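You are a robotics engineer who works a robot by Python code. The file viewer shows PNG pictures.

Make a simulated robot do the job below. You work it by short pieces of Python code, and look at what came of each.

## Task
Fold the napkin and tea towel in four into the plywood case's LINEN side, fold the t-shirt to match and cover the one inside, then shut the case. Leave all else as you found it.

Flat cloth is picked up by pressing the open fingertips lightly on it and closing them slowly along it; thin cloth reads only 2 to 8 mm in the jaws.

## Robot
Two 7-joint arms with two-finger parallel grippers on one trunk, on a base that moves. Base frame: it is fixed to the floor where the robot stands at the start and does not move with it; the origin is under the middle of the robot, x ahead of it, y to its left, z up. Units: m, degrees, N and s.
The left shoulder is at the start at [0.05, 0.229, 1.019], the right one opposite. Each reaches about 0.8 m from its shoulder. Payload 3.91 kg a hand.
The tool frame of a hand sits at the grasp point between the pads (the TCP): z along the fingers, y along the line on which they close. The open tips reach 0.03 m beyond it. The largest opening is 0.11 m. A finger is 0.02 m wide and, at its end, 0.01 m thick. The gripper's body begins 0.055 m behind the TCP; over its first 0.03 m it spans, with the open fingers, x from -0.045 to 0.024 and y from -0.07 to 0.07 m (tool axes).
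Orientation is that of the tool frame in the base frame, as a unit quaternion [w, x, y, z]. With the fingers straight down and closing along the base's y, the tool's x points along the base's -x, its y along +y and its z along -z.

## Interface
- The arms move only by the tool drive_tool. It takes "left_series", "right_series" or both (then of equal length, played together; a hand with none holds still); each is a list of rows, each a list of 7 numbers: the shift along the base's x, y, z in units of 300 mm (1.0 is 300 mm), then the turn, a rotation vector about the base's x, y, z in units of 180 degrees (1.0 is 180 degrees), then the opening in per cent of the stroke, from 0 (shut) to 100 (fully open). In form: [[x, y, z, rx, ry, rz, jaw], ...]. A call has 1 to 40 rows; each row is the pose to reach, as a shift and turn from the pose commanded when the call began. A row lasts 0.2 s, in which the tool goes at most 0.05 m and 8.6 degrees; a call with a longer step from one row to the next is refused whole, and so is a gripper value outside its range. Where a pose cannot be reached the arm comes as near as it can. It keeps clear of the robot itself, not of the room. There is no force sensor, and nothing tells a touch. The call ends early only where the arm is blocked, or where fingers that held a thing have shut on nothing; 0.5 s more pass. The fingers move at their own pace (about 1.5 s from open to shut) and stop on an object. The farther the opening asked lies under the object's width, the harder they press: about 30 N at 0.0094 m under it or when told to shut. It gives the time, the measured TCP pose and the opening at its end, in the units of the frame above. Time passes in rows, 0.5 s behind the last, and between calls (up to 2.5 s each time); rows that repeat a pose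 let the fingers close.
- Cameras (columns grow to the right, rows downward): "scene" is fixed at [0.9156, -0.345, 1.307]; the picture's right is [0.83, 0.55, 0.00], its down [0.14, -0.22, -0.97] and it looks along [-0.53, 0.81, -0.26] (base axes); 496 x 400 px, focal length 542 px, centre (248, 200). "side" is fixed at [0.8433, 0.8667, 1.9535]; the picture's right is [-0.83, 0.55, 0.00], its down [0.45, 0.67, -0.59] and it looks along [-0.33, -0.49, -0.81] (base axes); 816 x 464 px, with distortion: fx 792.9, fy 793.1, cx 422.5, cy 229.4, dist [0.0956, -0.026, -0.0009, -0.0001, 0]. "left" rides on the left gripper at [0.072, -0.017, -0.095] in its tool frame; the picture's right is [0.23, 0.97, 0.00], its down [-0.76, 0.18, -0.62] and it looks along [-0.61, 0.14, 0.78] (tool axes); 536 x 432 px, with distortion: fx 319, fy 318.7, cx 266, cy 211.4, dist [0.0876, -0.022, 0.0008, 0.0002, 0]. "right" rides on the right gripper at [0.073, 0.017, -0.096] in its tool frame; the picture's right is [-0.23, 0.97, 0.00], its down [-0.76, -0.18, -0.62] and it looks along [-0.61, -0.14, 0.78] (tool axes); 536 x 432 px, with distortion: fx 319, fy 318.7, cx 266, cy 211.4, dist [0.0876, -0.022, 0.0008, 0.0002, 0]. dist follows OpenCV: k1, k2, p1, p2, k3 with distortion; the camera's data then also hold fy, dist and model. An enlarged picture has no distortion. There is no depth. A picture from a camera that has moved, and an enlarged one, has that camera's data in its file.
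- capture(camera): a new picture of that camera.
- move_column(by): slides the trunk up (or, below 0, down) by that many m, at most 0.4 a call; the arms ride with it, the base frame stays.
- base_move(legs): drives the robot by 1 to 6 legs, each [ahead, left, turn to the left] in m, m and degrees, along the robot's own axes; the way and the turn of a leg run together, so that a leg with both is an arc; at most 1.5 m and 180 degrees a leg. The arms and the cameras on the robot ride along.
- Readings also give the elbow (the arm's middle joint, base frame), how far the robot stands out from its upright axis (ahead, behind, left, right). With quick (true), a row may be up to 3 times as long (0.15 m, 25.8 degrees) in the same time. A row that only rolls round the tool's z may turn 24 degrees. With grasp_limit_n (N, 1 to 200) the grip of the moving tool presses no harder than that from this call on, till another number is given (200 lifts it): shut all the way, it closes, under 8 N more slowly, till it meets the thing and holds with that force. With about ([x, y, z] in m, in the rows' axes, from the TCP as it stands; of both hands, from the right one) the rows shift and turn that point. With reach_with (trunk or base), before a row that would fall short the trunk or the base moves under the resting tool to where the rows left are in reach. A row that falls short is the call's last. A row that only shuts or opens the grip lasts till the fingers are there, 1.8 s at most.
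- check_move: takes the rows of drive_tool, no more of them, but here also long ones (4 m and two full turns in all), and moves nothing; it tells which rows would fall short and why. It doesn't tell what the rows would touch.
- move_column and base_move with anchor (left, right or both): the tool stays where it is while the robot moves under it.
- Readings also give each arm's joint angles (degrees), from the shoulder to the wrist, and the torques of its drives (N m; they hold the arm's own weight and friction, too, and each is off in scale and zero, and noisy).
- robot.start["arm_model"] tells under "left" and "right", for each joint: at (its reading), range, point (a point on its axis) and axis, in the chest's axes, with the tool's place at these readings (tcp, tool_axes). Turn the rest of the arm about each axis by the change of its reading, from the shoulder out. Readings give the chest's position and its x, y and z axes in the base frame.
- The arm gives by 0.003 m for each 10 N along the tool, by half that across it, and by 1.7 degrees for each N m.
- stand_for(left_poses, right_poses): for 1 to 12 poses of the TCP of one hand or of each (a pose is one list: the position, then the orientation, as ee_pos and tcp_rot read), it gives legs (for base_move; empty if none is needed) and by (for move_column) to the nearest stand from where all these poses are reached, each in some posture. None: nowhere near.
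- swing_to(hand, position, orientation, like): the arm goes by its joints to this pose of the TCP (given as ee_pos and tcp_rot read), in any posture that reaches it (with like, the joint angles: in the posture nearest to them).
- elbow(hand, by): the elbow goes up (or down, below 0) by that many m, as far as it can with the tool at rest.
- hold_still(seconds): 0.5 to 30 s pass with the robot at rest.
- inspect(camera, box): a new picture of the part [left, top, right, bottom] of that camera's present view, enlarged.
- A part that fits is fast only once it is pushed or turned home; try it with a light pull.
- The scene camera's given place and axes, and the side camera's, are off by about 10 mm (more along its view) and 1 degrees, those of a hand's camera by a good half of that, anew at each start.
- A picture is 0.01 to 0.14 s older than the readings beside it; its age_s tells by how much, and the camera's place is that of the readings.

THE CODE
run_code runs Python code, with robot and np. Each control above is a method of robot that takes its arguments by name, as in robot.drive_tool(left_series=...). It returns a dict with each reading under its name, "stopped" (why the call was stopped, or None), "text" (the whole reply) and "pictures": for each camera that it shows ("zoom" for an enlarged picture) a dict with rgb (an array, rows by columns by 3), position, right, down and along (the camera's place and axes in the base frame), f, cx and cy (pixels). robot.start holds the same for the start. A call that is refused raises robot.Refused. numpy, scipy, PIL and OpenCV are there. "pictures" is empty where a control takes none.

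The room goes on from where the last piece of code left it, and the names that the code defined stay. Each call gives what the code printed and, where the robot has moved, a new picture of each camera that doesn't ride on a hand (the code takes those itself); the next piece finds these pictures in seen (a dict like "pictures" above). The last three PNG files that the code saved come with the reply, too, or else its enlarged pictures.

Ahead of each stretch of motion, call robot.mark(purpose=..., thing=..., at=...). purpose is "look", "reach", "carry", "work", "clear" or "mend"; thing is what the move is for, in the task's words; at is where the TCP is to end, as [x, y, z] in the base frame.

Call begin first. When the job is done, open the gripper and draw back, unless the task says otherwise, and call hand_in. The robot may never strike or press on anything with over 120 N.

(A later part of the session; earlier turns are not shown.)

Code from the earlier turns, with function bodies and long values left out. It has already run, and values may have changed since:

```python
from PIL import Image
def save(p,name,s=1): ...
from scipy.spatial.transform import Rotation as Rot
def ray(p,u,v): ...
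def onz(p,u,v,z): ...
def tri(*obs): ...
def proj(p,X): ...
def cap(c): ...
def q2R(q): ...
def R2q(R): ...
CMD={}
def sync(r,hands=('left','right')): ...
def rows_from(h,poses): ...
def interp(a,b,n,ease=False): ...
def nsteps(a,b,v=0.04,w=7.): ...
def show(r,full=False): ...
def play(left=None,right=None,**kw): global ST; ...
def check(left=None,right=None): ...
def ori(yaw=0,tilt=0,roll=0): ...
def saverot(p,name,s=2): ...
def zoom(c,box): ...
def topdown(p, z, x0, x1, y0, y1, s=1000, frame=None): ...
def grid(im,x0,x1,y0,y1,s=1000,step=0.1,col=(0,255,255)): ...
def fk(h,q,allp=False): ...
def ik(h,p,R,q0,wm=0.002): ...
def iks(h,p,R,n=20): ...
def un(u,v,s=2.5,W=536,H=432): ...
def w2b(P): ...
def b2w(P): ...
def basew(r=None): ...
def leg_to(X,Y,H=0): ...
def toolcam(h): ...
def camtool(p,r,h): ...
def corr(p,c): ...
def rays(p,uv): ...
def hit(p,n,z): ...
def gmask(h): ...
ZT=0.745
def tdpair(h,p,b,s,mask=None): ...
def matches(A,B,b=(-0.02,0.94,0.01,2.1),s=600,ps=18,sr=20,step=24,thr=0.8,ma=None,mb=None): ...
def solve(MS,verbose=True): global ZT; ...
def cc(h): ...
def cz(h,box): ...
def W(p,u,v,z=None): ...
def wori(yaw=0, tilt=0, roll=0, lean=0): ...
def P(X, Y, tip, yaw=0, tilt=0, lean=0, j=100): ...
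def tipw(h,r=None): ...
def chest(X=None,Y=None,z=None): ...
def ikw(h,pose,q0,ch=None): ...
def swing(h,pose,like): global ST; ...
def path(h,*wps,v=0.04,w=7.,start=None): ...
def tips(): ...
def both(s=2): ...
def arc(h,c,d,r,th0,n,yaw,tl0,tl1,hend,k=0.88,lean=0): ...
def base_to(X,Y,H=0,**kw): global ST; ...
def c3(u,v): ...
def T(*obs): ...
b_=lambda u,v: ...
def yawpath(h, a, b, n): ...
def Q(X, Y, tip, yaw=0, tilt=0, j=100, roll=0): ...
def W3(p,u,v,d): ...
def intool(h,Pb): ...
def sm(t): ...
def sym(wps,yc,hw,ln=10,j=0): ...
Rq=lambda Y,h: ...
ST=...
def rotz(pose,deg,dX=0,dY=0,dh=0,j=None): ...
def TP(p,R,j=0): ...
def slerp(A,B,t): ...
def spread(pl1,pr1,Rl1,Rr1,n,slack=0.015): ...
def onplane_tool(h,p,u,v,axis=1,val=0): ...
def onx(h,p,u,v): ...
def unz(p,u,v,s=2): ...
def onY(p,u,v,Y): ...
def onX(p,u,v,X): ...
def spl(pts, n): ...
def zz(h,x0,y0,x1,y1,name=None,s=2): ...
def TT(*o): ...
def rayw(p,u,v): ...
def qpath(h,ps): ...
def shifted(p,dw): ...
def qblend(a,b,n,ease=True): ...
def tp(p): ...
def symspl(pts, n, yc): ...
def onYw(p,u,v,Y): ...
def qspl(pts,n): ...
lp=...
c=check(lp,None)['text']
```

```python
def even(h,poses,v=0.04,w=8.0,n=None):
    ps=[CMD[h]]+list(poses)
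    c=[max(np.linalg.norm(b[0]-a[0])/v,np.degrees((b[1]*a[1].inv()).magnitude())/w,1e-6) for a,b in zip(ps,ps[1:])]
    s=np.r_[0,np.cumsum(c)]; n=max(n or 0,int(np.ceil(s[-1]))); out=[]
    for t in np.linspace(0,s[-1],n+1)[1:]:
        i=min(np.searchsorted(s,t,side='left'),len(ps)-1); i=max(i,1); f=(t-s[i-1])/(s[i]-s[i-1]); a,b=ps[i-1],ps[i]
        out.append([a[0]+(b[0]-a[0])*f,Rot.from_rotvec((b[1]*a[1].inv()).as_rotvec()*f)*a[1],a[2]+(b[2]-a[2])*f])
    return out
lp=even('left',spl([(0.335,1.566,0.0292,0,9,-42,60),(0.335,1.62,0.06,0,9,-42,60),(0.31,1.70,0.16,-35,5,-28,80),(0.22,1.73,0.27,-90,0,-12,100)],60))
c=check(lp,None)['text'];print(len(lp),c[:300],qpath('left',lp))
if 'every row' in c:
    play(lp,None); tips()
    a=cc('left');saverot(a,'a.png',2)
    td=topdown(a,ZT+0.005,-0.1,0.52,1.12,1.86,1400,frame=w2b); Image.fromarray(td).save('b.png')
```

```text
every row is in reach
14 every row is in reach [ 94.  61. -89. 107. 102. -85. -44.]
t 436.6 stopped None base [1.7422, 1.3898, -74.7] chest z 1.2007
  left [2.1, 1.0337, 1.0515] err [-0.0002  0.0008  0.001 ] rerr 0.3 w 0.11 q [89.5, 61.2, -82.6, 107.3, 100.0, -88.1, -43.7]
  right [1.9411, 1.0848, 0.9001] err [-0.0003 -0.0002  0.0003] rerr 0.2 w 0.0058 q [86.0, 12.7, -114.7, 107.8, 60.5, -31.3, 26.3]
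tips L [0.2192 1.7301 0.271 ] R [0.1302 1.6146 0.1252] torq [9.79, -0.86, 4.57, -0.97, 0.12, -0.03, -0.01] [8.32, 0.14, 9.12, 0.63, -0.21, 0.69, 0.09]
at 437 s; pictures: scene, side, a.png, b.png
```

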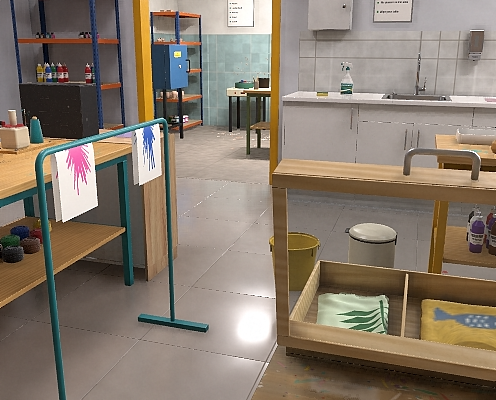

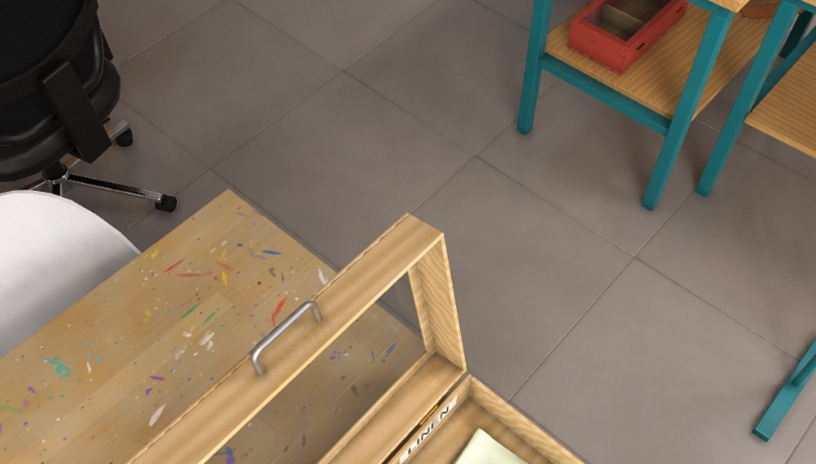

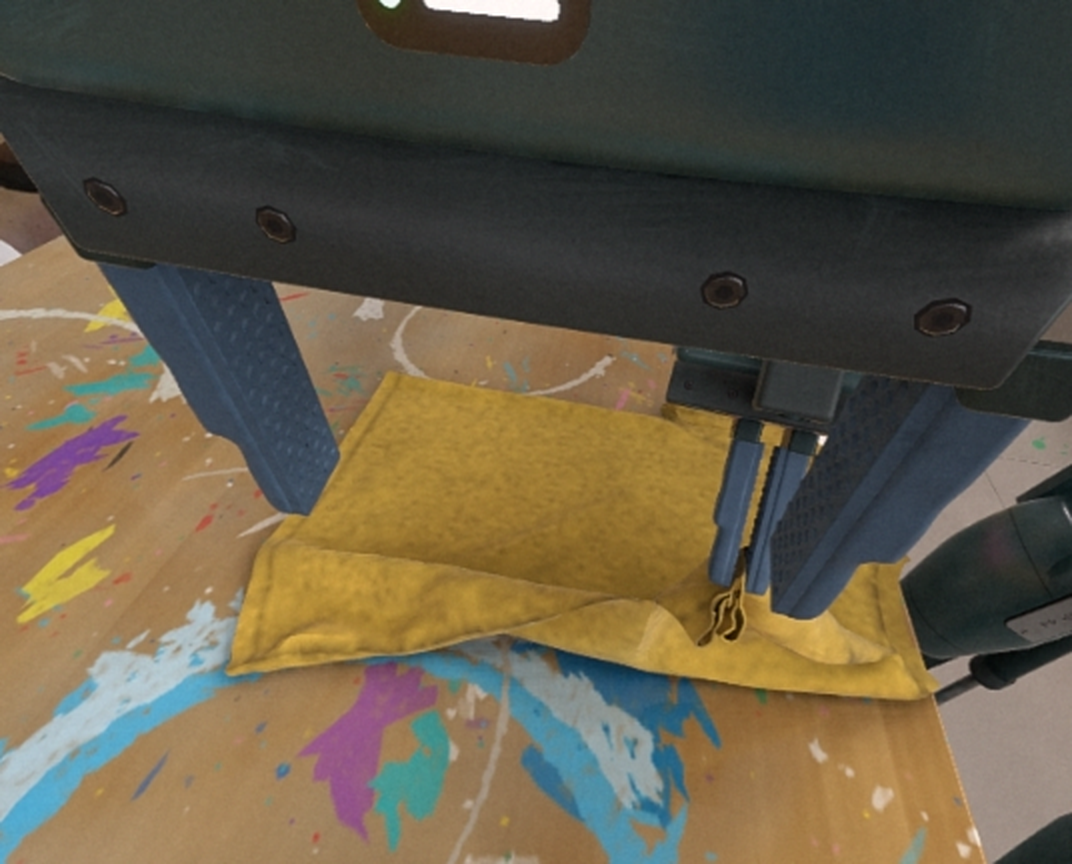

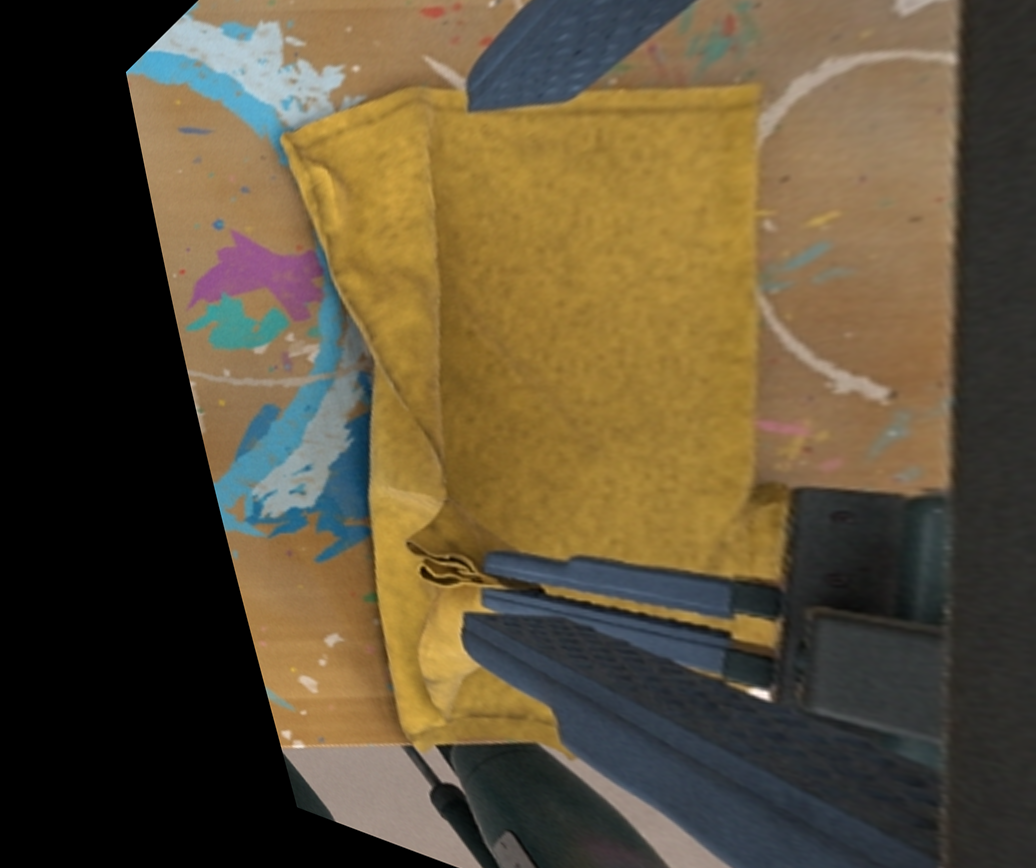

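```python
OV2=a
rp=qspl([(0.13,1.615,0.125,84,38,0),(0.108,1.62,0.085,86,38,0),(0.106,1.578,0.072,95,40,0),(0.108,1.535,0.04,105,42,0)],9)
c=check(None,rp)['text'];print(c[:300])
if 'every row' in c:
    robot.mark(purpose='work',thing='t-shirt',at=list(rp[-1][0]))
    play(None,rp); tips()
    a,b=both()
    td=topdown(a,ZT+0.008,-0.1,0.52,1.12,1.86,1400,frame=w2b); Image.fromarray(td).save('c.png')
```

```text
every row is in reach
every row is in reach
t 438.9 stopped None base [1.7422, 1.3898, -74.7] chest z 1.2035
  left [2.1003, 1.0329, 1.0512] err [ 0.0001 -0.      0.0007] rerr 0.1 w 0.11 q [89.2, 61.1, -82.8, 107.2, 99.9, -87.8, -43.7]
  right [1.8596, 1.0777, 0.8135] err [ 0.0003 -0.0004  0.    ] rerr 0.3 w 0.0058 q [93.2, 8.0, -146.2, 100.0, 36.0, 9.3, 37.1]
tips L [0.22   1.7302 0.2707] R [0.1086 1.5351 0.04  ] torq [9.14, 0.04, 4.48, -0.2, -0.02, 0.12, -0.02] [8.4, 0.53, 5.98, -0.33, 0.05, 0.59, 0.04]
at 439 s; pictures: scene, side, a.png, b.png, c.png
```

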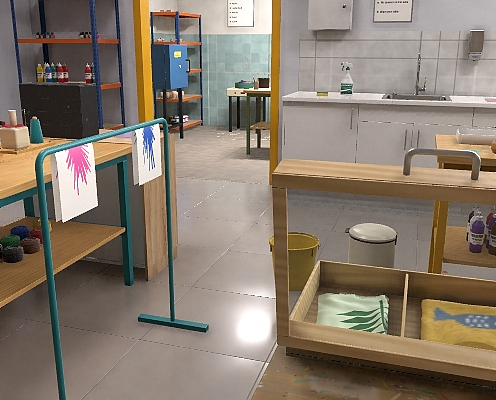

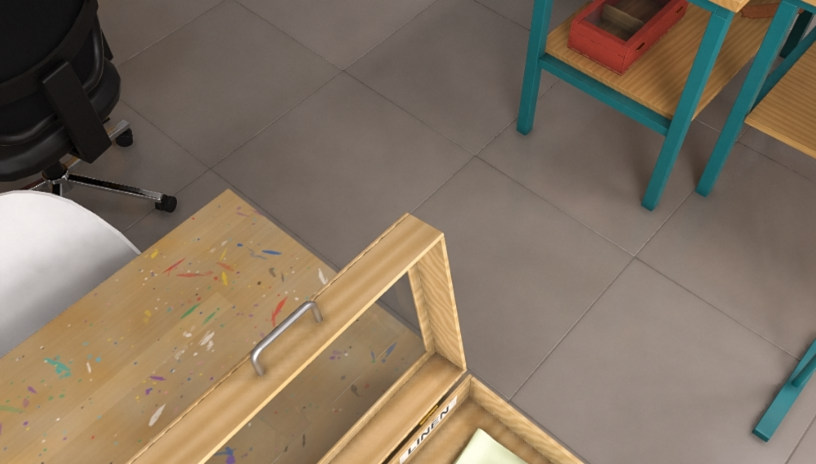

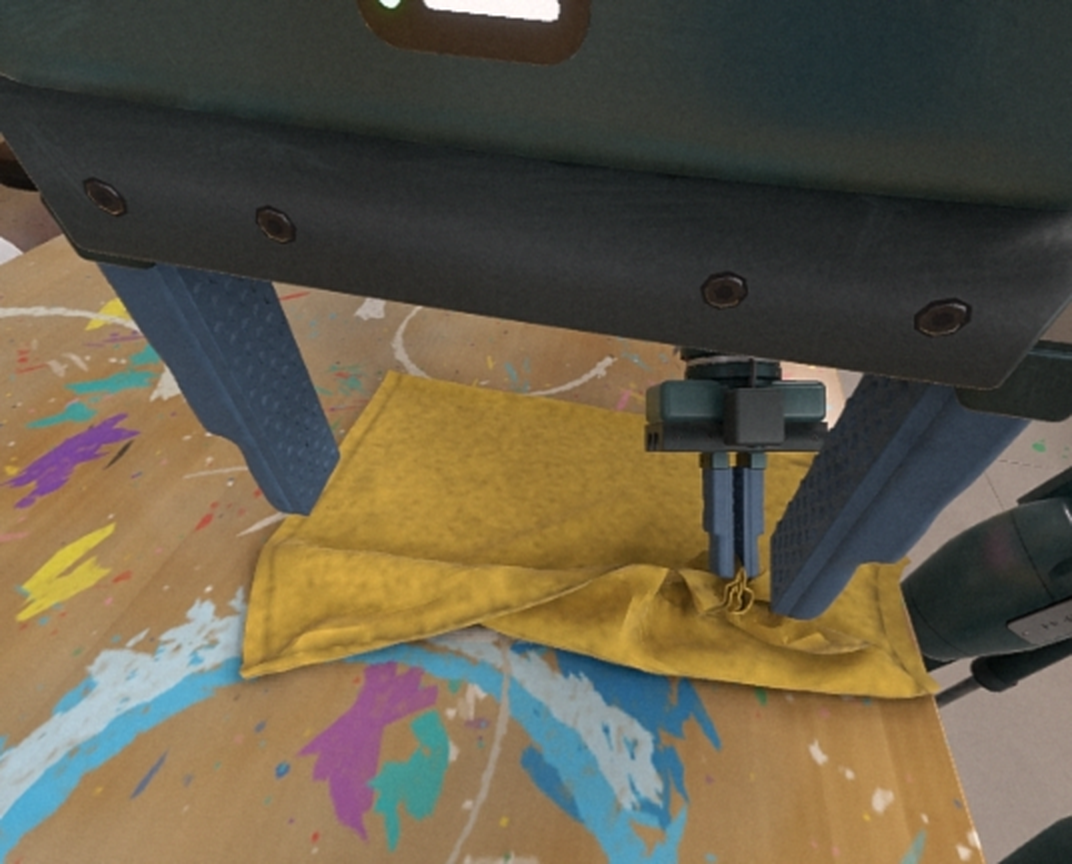

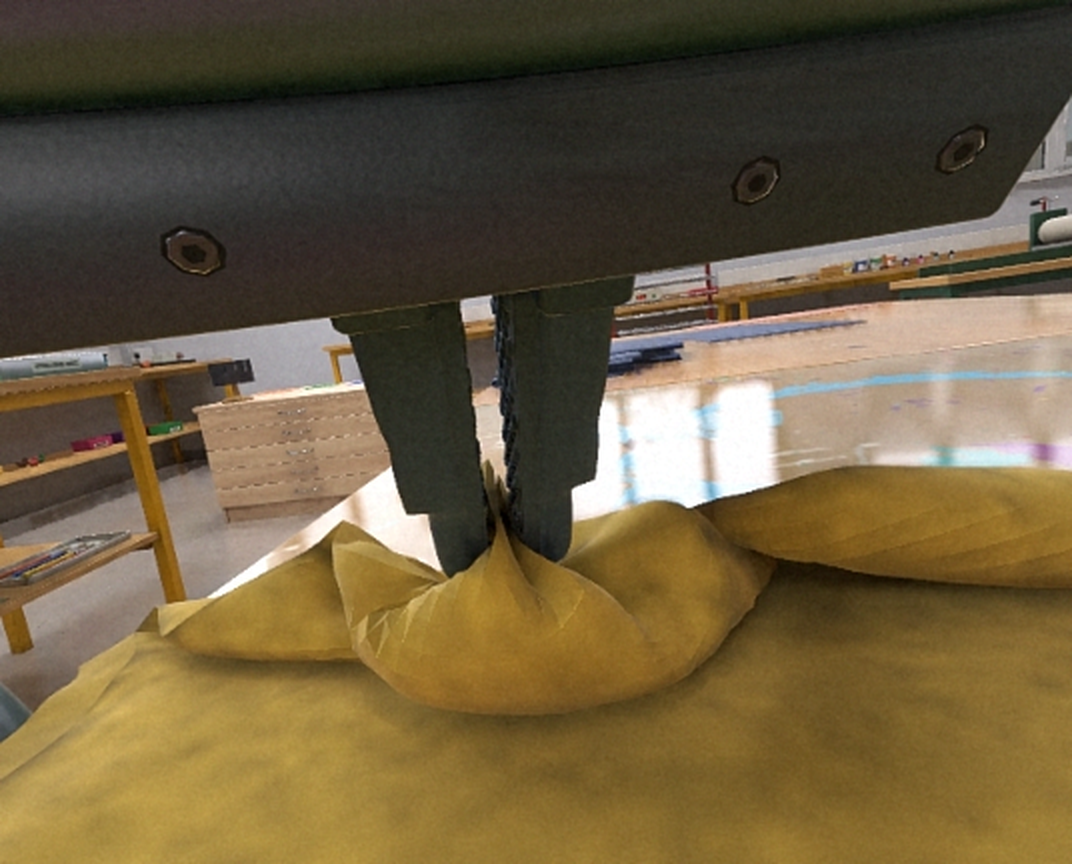

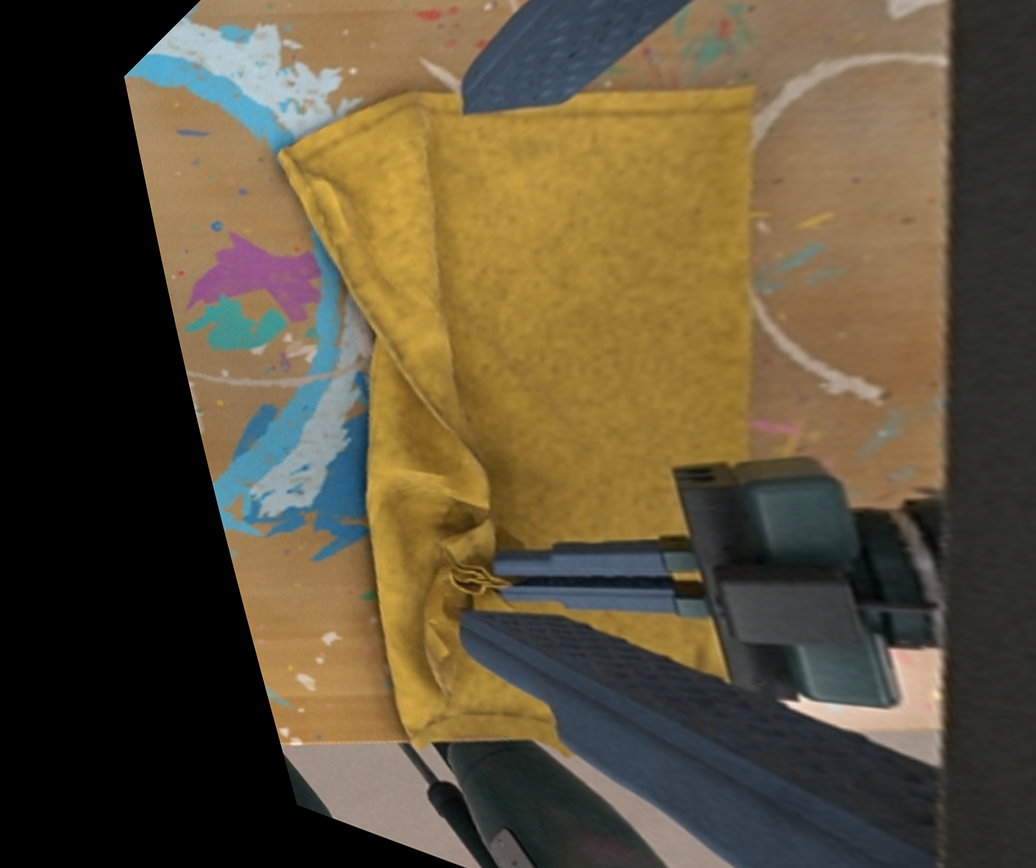

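```python
rp=even('right',qspl([(0.108,1.535,0.04,105,42,0),(0.115,1.60,0.10,90,38,0),(0.128,1.69,0.07,72,35,0),(0.137,1.738,0.014,59,33,0)],50),n=11)
rp+=path('right',Q(0.137,1.738,0.016,59,33,50)+[1],start=rp[-1])
rp2=qspl([(0.137,1.738,0.016,59,33,50),(0.128,1.715,0.07,60,30,55),(0.10,1.55,0.20,75,15,80),(0.09,1.40,0.28,90,8,100)],12)
rp+=rp2
c=check(None,rp)['text'];print(c[:300],qpath('right',rp))
if 'every row' in c:
    robot.mark(purpose='mend',thing='t-shirt',at=list(w2b([0.137,1.738,ZT+0.04])))
    play(None,rp); tips()
    a,b=both()
    td=topdown(a,ZT+0.005,-0.1,0.52,1.12,1.86,1400,frame=w2b); Image.fromarray(td).save('a.png')
    td=topdown(b,ZT+0.005,-0.1,0.52,1.12,1.86,1400,frame=w2b); Image.fromarray(td).save('c.png')
```

```text
every row is in reach
every row is in reach [103.  41. -93. 132. 101. -79.   1.]
t 444.3 stopped None base [1.7422, 1.3898, -74.7] chest z 1.2026
  left [2.1003, 1.033, 1.0509] err [0.0001 0.0001 0.0004] rerr 0.1 w 0.11 q [89.2, 61.2, -82.7, 107.2, 99.9, -87.9, -43.7]
  right [1.7374, 1.0691, 1.0612] err [-0.0002 -0.      0.0003] rerr 0.4 w 0.11 q [103.0, 40.8, -92.8, 132.1, 100.7, -79.7, 1.1]
tips L [0.2199 1.7302 0.2704] R [0.0901 1.3998 0.2803] torq [10.03, -0.63, 4.69, -0.4, -0.03, 0.01, 0.05] [7.14, -0.77, 7.42, -1.83, 0.03, 0.03, 0.09]
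at 444 s; pictures: scene, side, b.png, a.png, c.png
```

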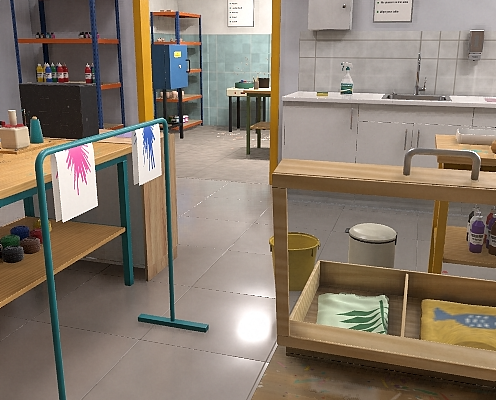

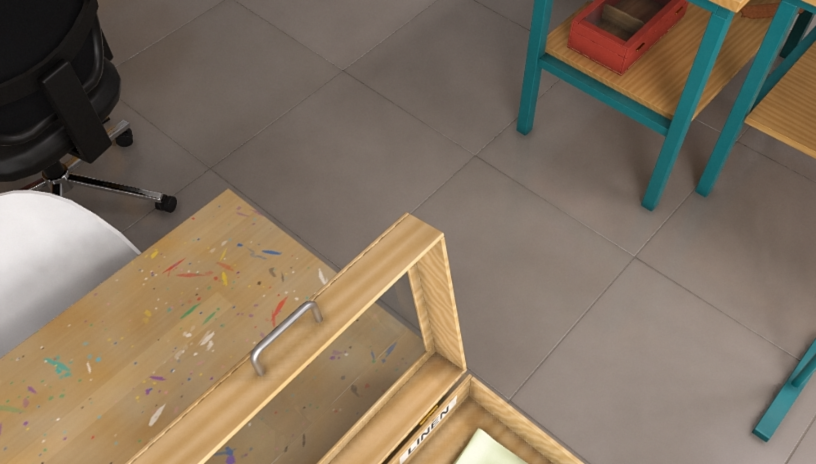

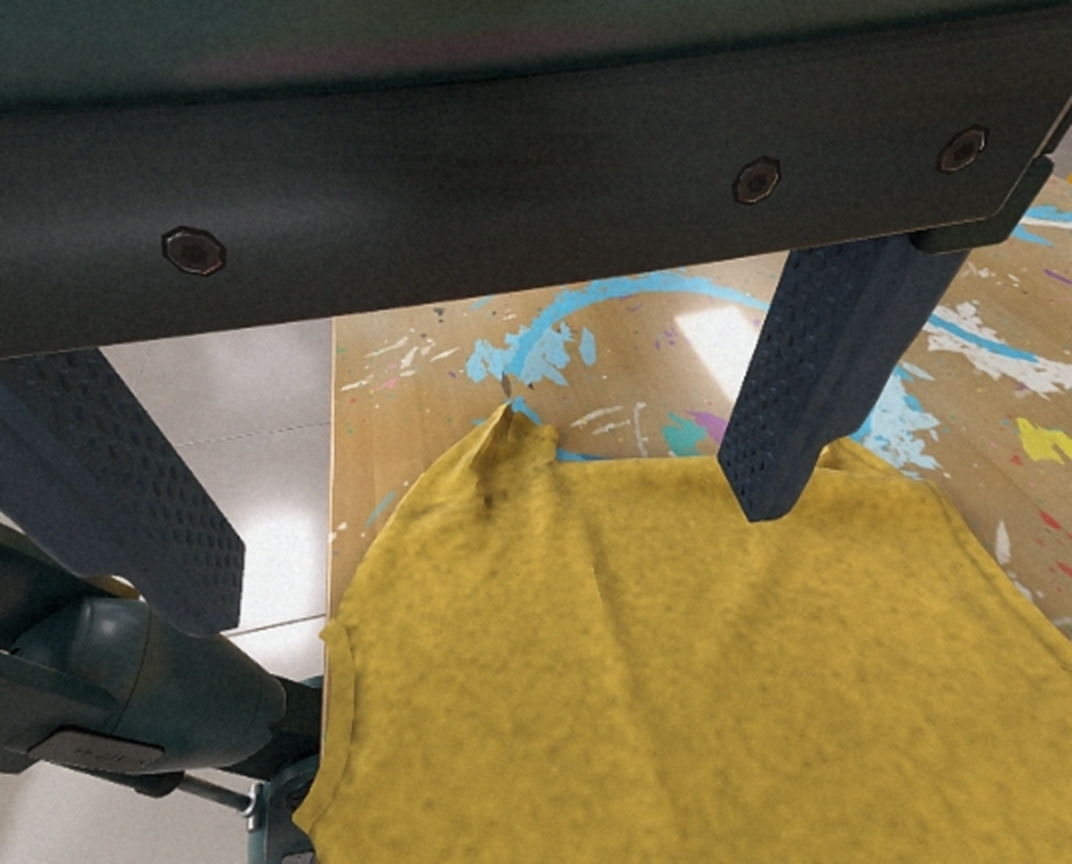

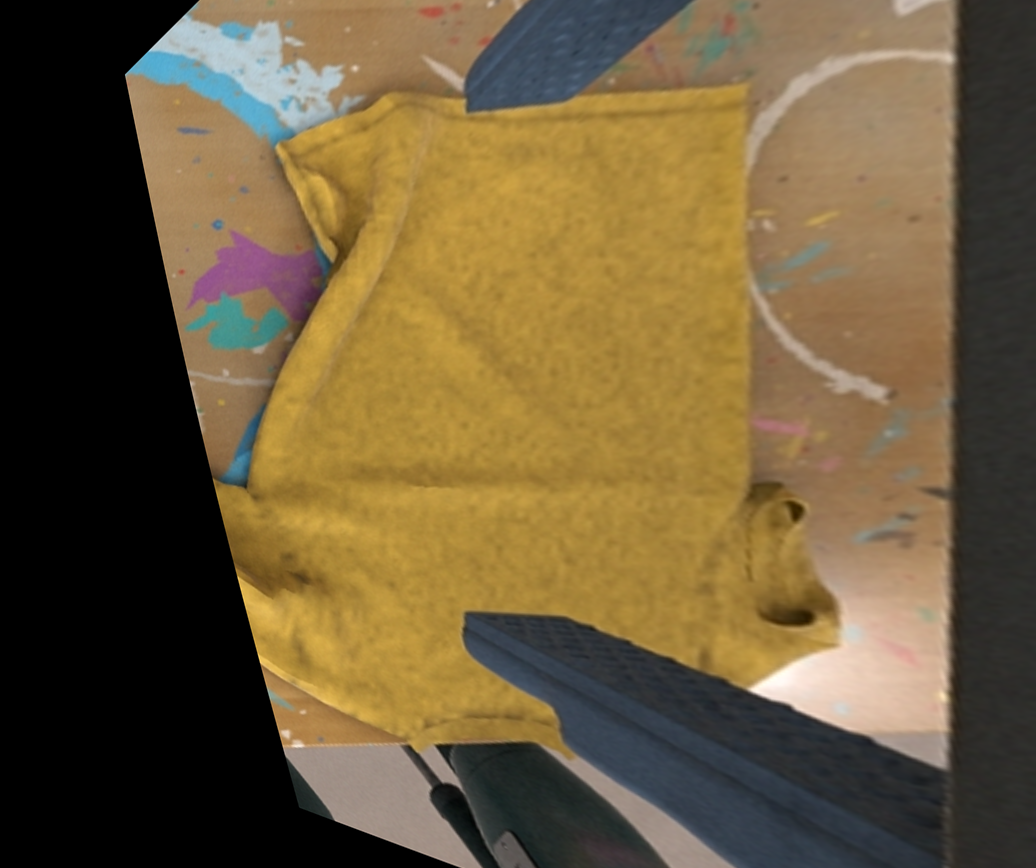

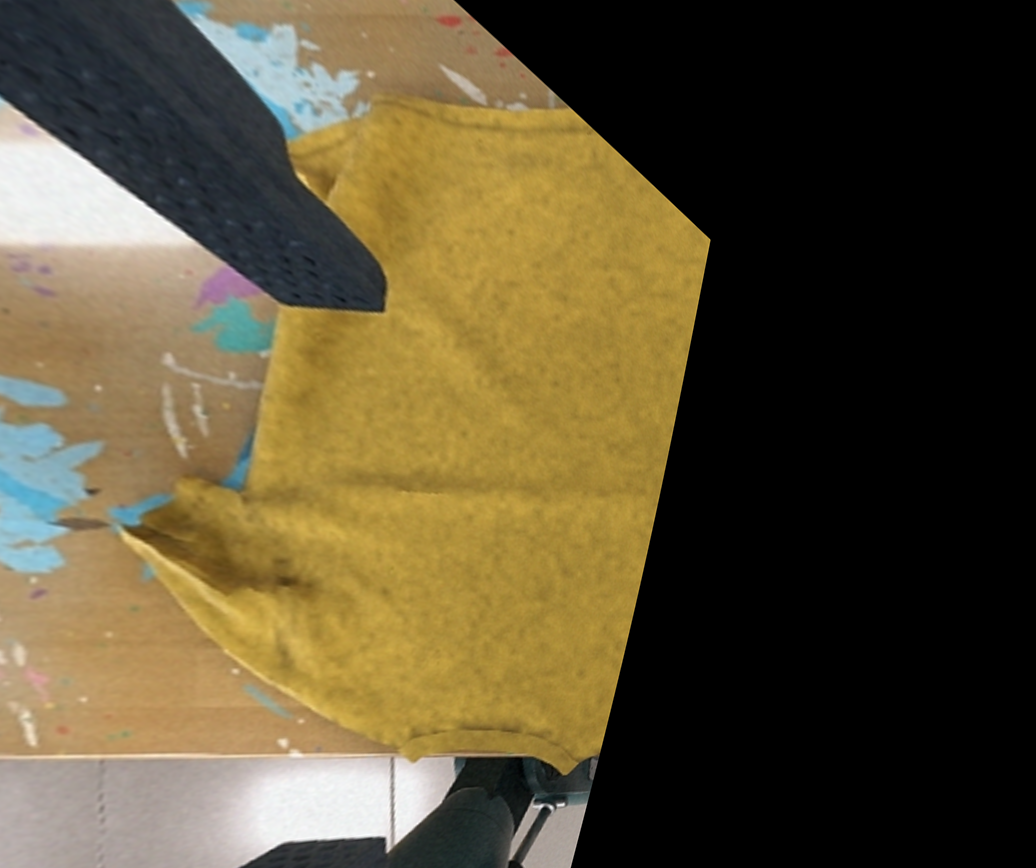

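```python
a,b=both()
print(tips(), basew())
```

```text
tips L [0.2199 1.7302 0.2704] R [0.0901 1.3998 0.2803] torq [10.03, -0.63, 4.69, -0.4, -0.03, 0.01, 0.05] [7.14, -0.77, 7.42, -1.83, 0.03, 0.03, 0.09]
None [-0.2183  1.4844  0.1   ]
at 444 s; pictures: a.png, b.png
```

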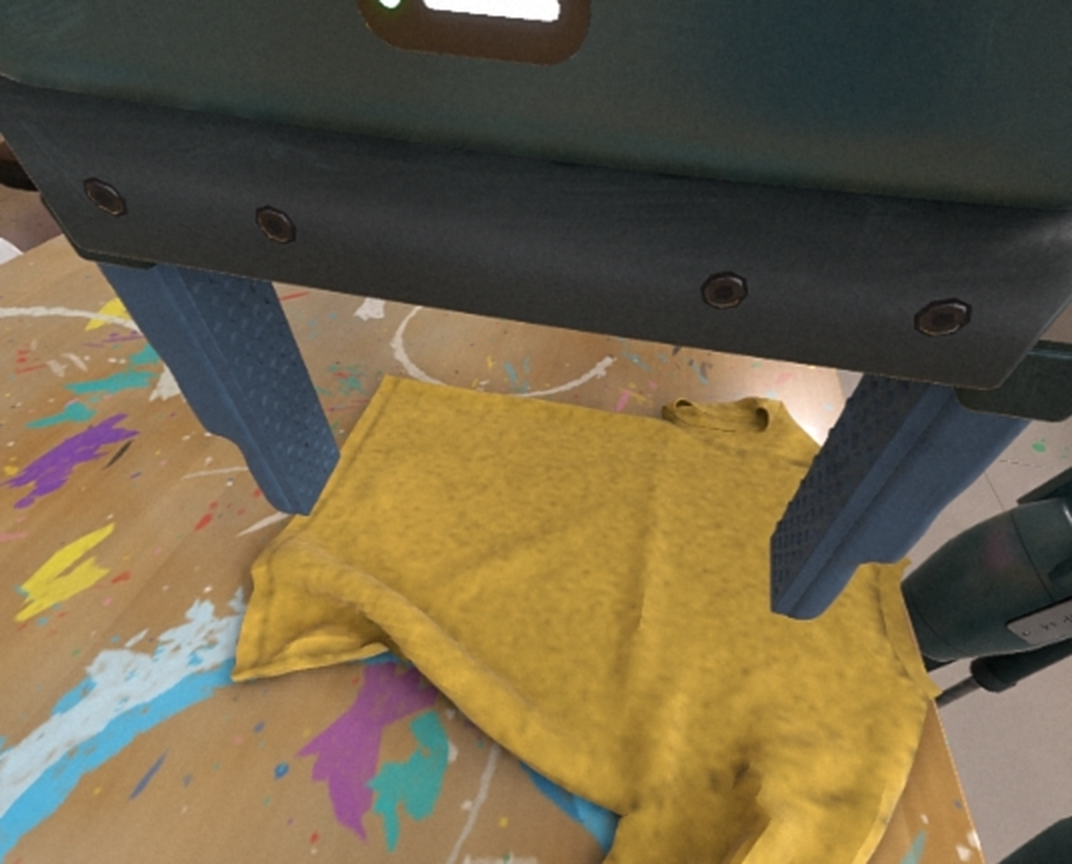

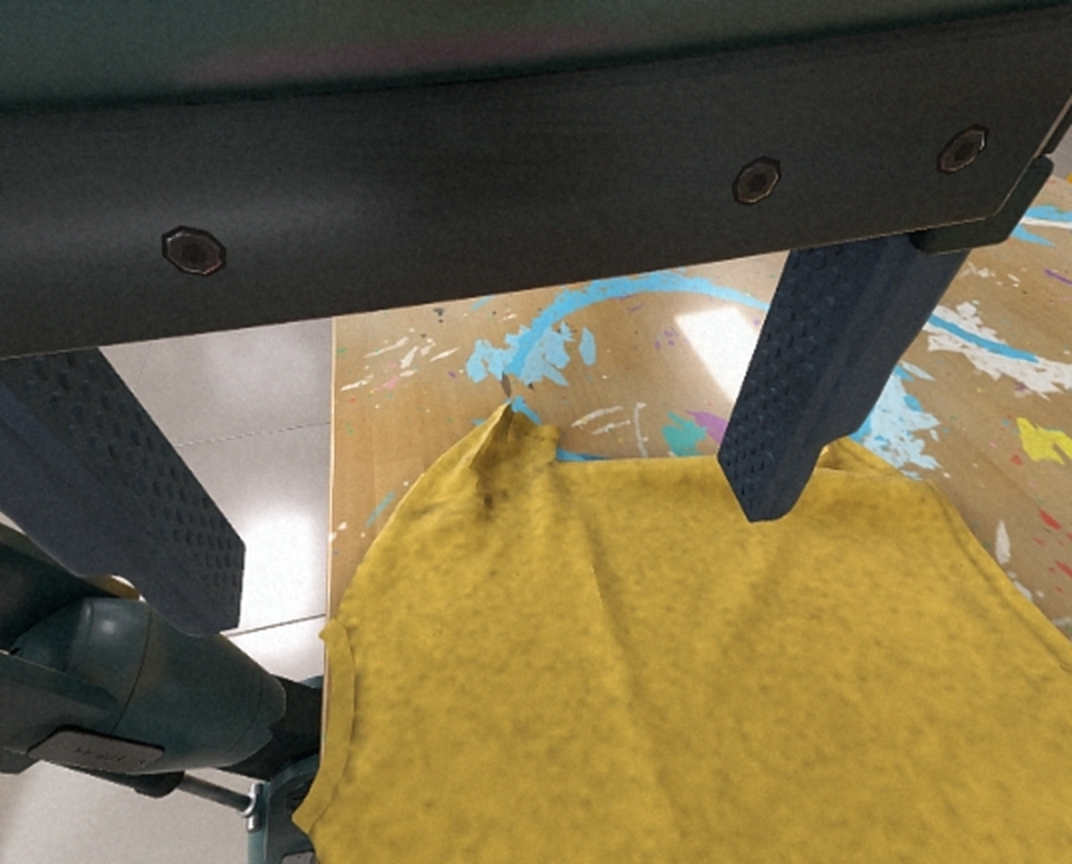

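```python
ta=topdown(a,ZT+0.005,-0.1,0.52,1.12,1.86,1400,frame=w2b); tb=topdown(b,ZT+0.005,-0.1,0.52,1.12,1.86,1400,frame=w2b)
from PIL import Image
Image.fromarray(ta).save('ta.png');Image.fromarray(tb).save('tb.png')
import os
print(sorted(os.listdir('.')))
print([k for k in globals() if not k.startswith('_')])
```

```text
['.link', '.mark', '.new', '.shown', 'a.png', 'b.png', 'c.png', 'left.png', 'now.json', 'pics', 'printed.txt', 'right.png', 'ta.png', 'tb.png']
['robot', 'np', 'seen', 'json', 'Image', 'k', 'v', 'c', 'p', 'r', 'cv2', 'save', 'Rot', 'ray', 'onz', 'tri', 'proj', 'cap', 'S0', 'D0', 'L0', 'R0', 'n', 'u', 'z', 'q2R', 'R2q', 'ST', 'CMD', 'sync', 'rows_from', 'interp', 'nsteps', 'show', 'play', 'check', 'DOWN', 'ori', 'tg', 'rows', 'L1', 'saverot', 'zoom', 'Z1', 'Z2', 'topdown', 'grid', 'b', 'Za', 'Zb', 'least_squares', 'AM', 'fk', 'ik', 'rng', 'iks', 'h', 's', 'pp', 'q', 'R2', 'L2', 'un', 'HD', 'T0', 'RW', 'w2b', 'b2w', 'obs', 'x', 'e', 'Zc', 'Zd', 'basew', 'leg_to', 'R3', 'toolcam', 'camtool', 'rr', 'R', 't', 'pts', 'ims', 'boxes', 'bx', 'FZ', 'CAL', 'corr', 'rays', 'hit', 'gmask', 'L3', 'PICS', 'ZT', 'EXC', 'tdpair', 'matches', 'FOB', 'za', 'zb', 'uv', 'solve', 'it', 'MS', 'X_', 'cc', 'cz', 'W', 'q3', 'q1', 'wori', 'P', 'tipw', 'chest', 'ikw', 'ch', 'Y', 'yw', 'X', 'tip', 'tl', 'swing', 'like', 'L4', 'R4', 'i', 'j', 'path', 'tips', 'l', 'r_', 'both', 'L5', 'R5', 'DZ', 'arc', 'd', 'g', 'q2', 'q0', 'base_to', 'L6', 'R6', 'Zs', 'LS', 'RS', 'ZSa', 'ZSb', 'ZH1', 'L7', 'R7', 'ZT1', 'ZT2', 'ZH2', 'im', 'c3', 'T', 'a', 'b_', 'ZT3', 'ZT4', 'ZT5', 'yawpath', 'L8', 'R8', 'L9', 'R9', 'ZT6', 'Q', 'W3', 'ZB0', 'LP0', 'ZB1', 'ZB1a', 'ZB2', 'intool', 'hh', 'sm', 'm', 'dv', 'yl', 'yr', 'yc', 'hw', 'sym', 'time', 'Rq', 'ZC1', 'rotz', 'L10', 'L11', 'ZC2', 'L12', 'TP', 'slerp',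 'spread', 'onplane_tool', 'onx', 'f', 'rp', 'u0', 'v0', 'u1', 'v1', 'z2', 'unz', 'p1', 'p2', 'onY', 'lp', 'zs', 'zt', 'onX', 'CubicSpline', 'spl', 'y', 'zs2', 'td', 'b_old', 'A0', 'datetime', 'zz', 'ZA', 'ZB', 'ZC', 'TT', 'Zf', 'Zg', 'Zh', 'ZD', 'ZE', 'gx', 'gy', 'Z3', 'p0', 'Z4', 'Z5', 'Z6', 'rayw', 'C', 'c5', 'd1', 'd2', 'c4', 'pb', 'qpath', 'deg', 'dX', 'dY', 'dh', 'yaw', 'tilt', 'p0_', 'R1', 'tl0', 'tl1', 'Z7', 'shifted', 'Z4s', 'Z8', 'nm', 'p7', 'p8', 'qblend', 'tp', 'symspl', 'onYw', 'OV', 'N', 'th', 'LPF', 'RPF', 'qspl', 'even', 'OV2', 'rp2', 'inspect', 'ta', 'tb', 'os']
at 444 s; pictures: ta.png, tb.png
```

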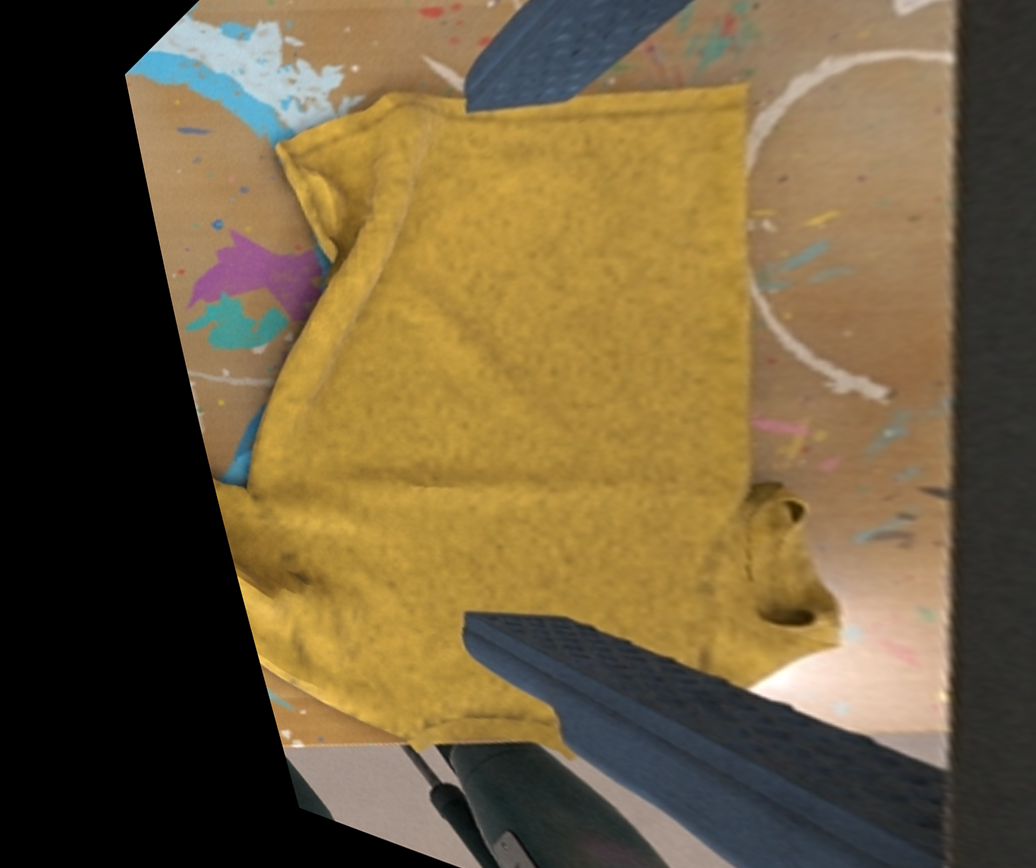

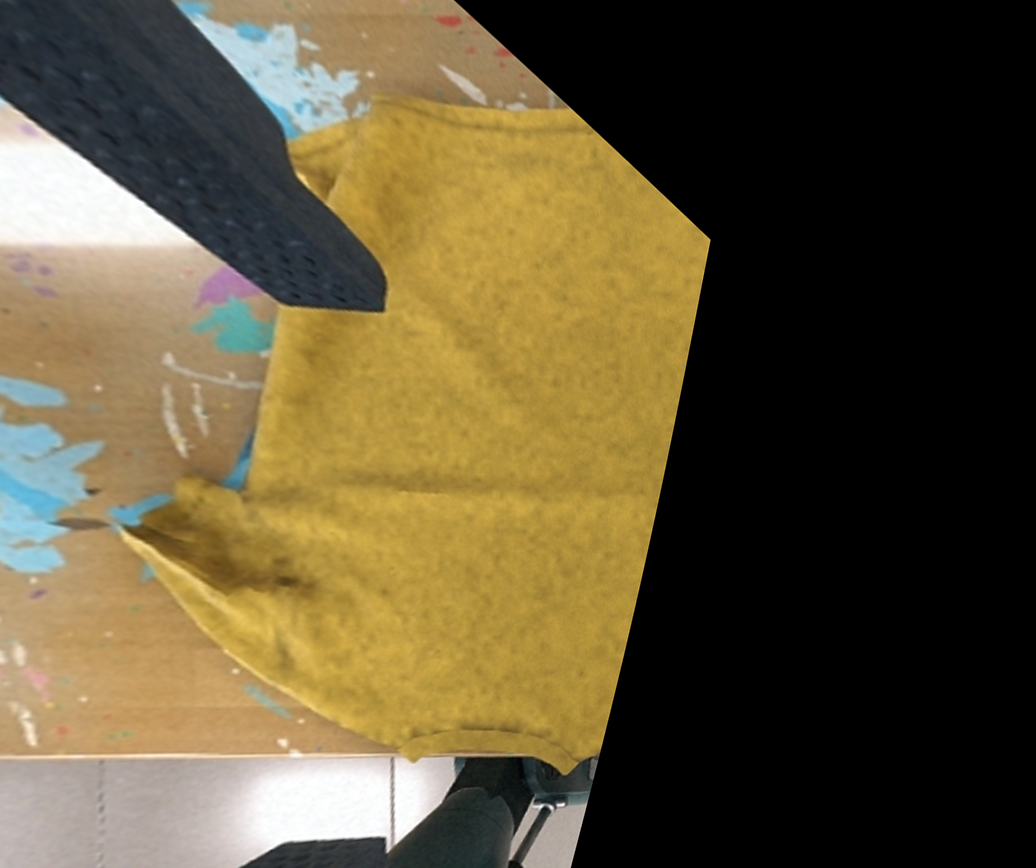

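```python
ZA=zz('left',200,500,500,740,'a.png'); ZB=zz('right',740,380,1000,590,'b.png')
print(ZA['rgb'].shape)
print(ST['left_joint angles'],ST['right_joint angles'])
print({k:v for k,v in ST.items() if k not in('text','pictures')})
```

```text
(434, 536, 3)
[89.2, 61.2, -82.7, 107.2, 99.9, -87.9, -43.7] [103.0, 40.8, -92.8, 132.1, 100.7, -79.7, 1.1]
{'stopped': None, 'clock': 444.3, 'left_ee_pos': [2.1003, 1.033, 1.0509], 'left_tcp_rot': [0.013, 0.986, 0.131, -0.103], 'left_width': 0.11, 'left_joint angles': [89.2, 61.2, -82.7, 107.2, 99.9, -87.9, -43.7], 'left_joint torques': [10.03, -0.63, 4.69, -0.4, -0.03, 0.01, 0.05], 'left_elbow': [2.274, 1.3091, 1.203], 'right_ee_pos': [1.7374, 1.0691, 1.0612], 'right_tcp_rot': [0.07, -0.13, 0.989, 0.007], 'right_width': 0.11, 'right_joint angles': [103.0, 40.8, -92.8, 132.1, 100.7, -79.7, 1.1], 'right_joint torques': [7.14, -0.77, 7.42, -1.83, 0.03, 0.03, 0.09], 'right_elbow': [1.4179, 0.999, 1.2571], "right joints allow a turn about the tool's z of": [210.0, -170.0], 'trunk travel left (down, up)': [-0.422, 0.081], 'robot x, y, heading': [1.7422, 1.3898, -74.7], 'stands out': [0.51, 0.3, 0.55, 0.48], 'chest position': [1.7434, 1.3894, 1.2026], 'chest axes': [[0.2623, -0.965, 0.0], [0.965, 0.2623, -0.0001], [0.0001, 0.0, 1.0]]}
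at 444 s; pictures: a.png, b.png
```

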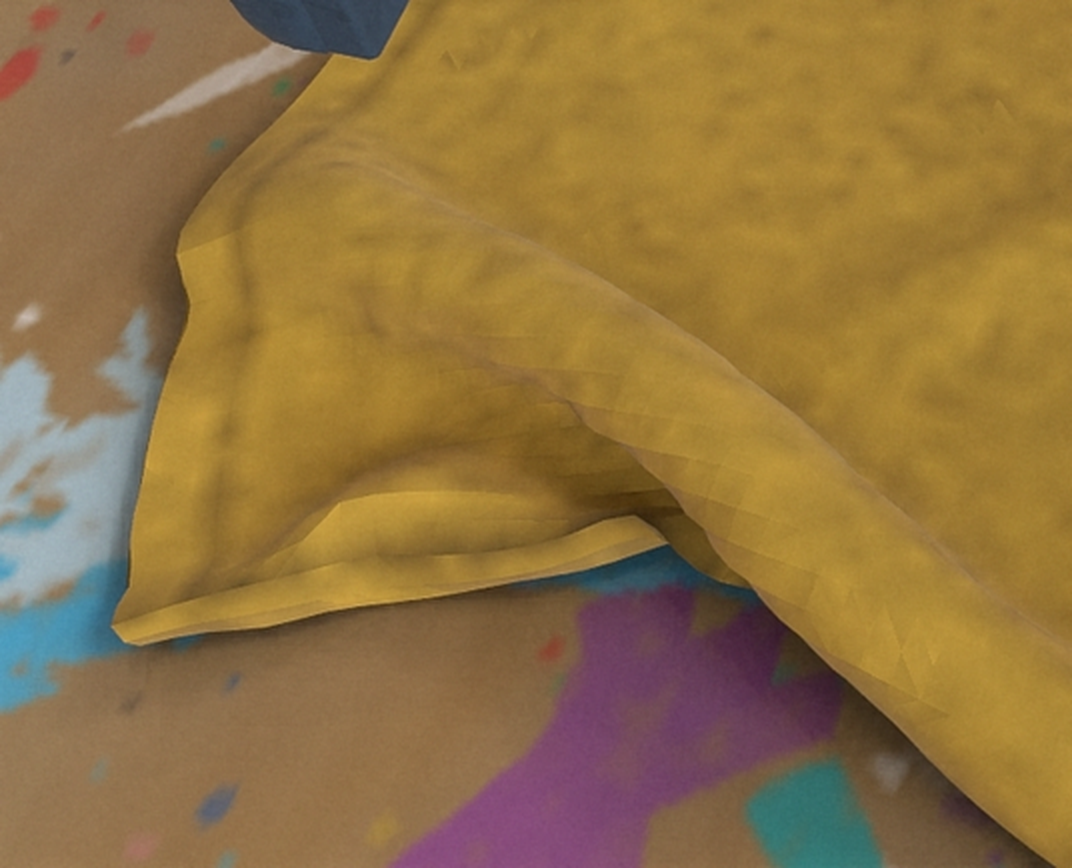

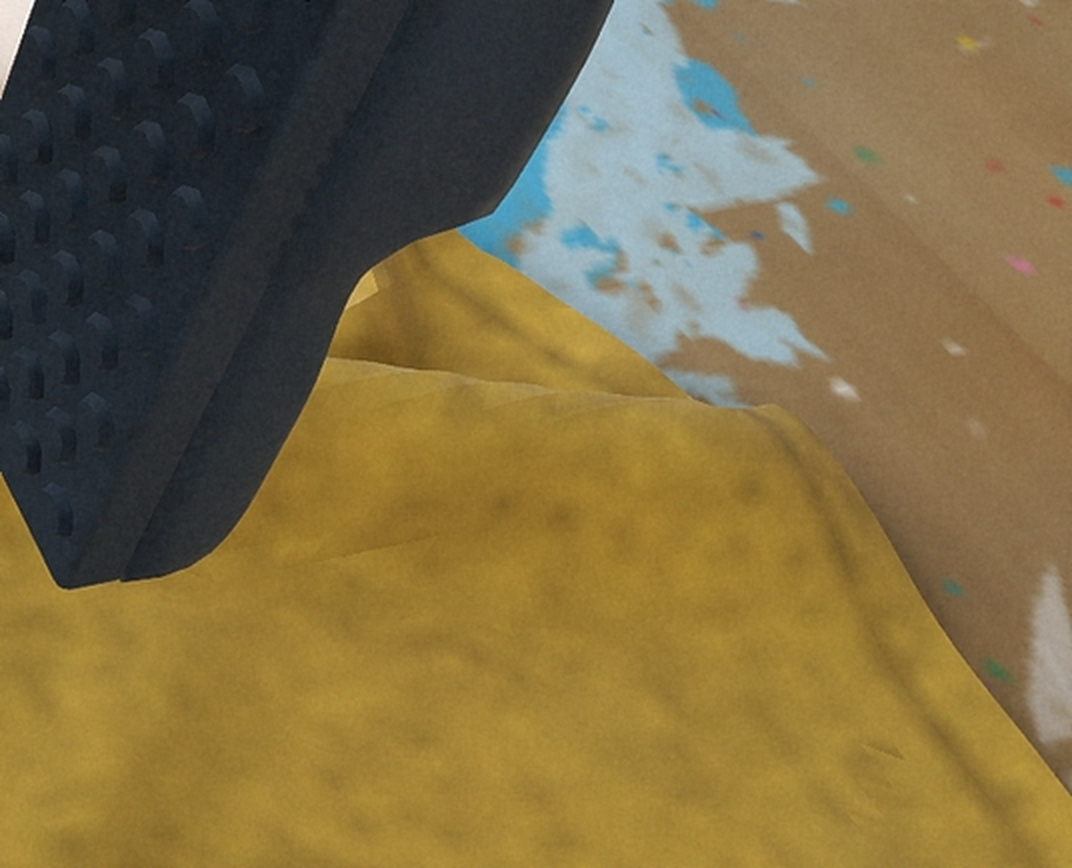

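```python
ZC=zz('right',380,370,630,570,'a.png'); ZD=zz('left',600,640,950,863,'b.png'); ZE=zz('left',640,340,850,500,'c.png')
```

```text
at 444 s; pictures: a.png, b.png, c.png
```

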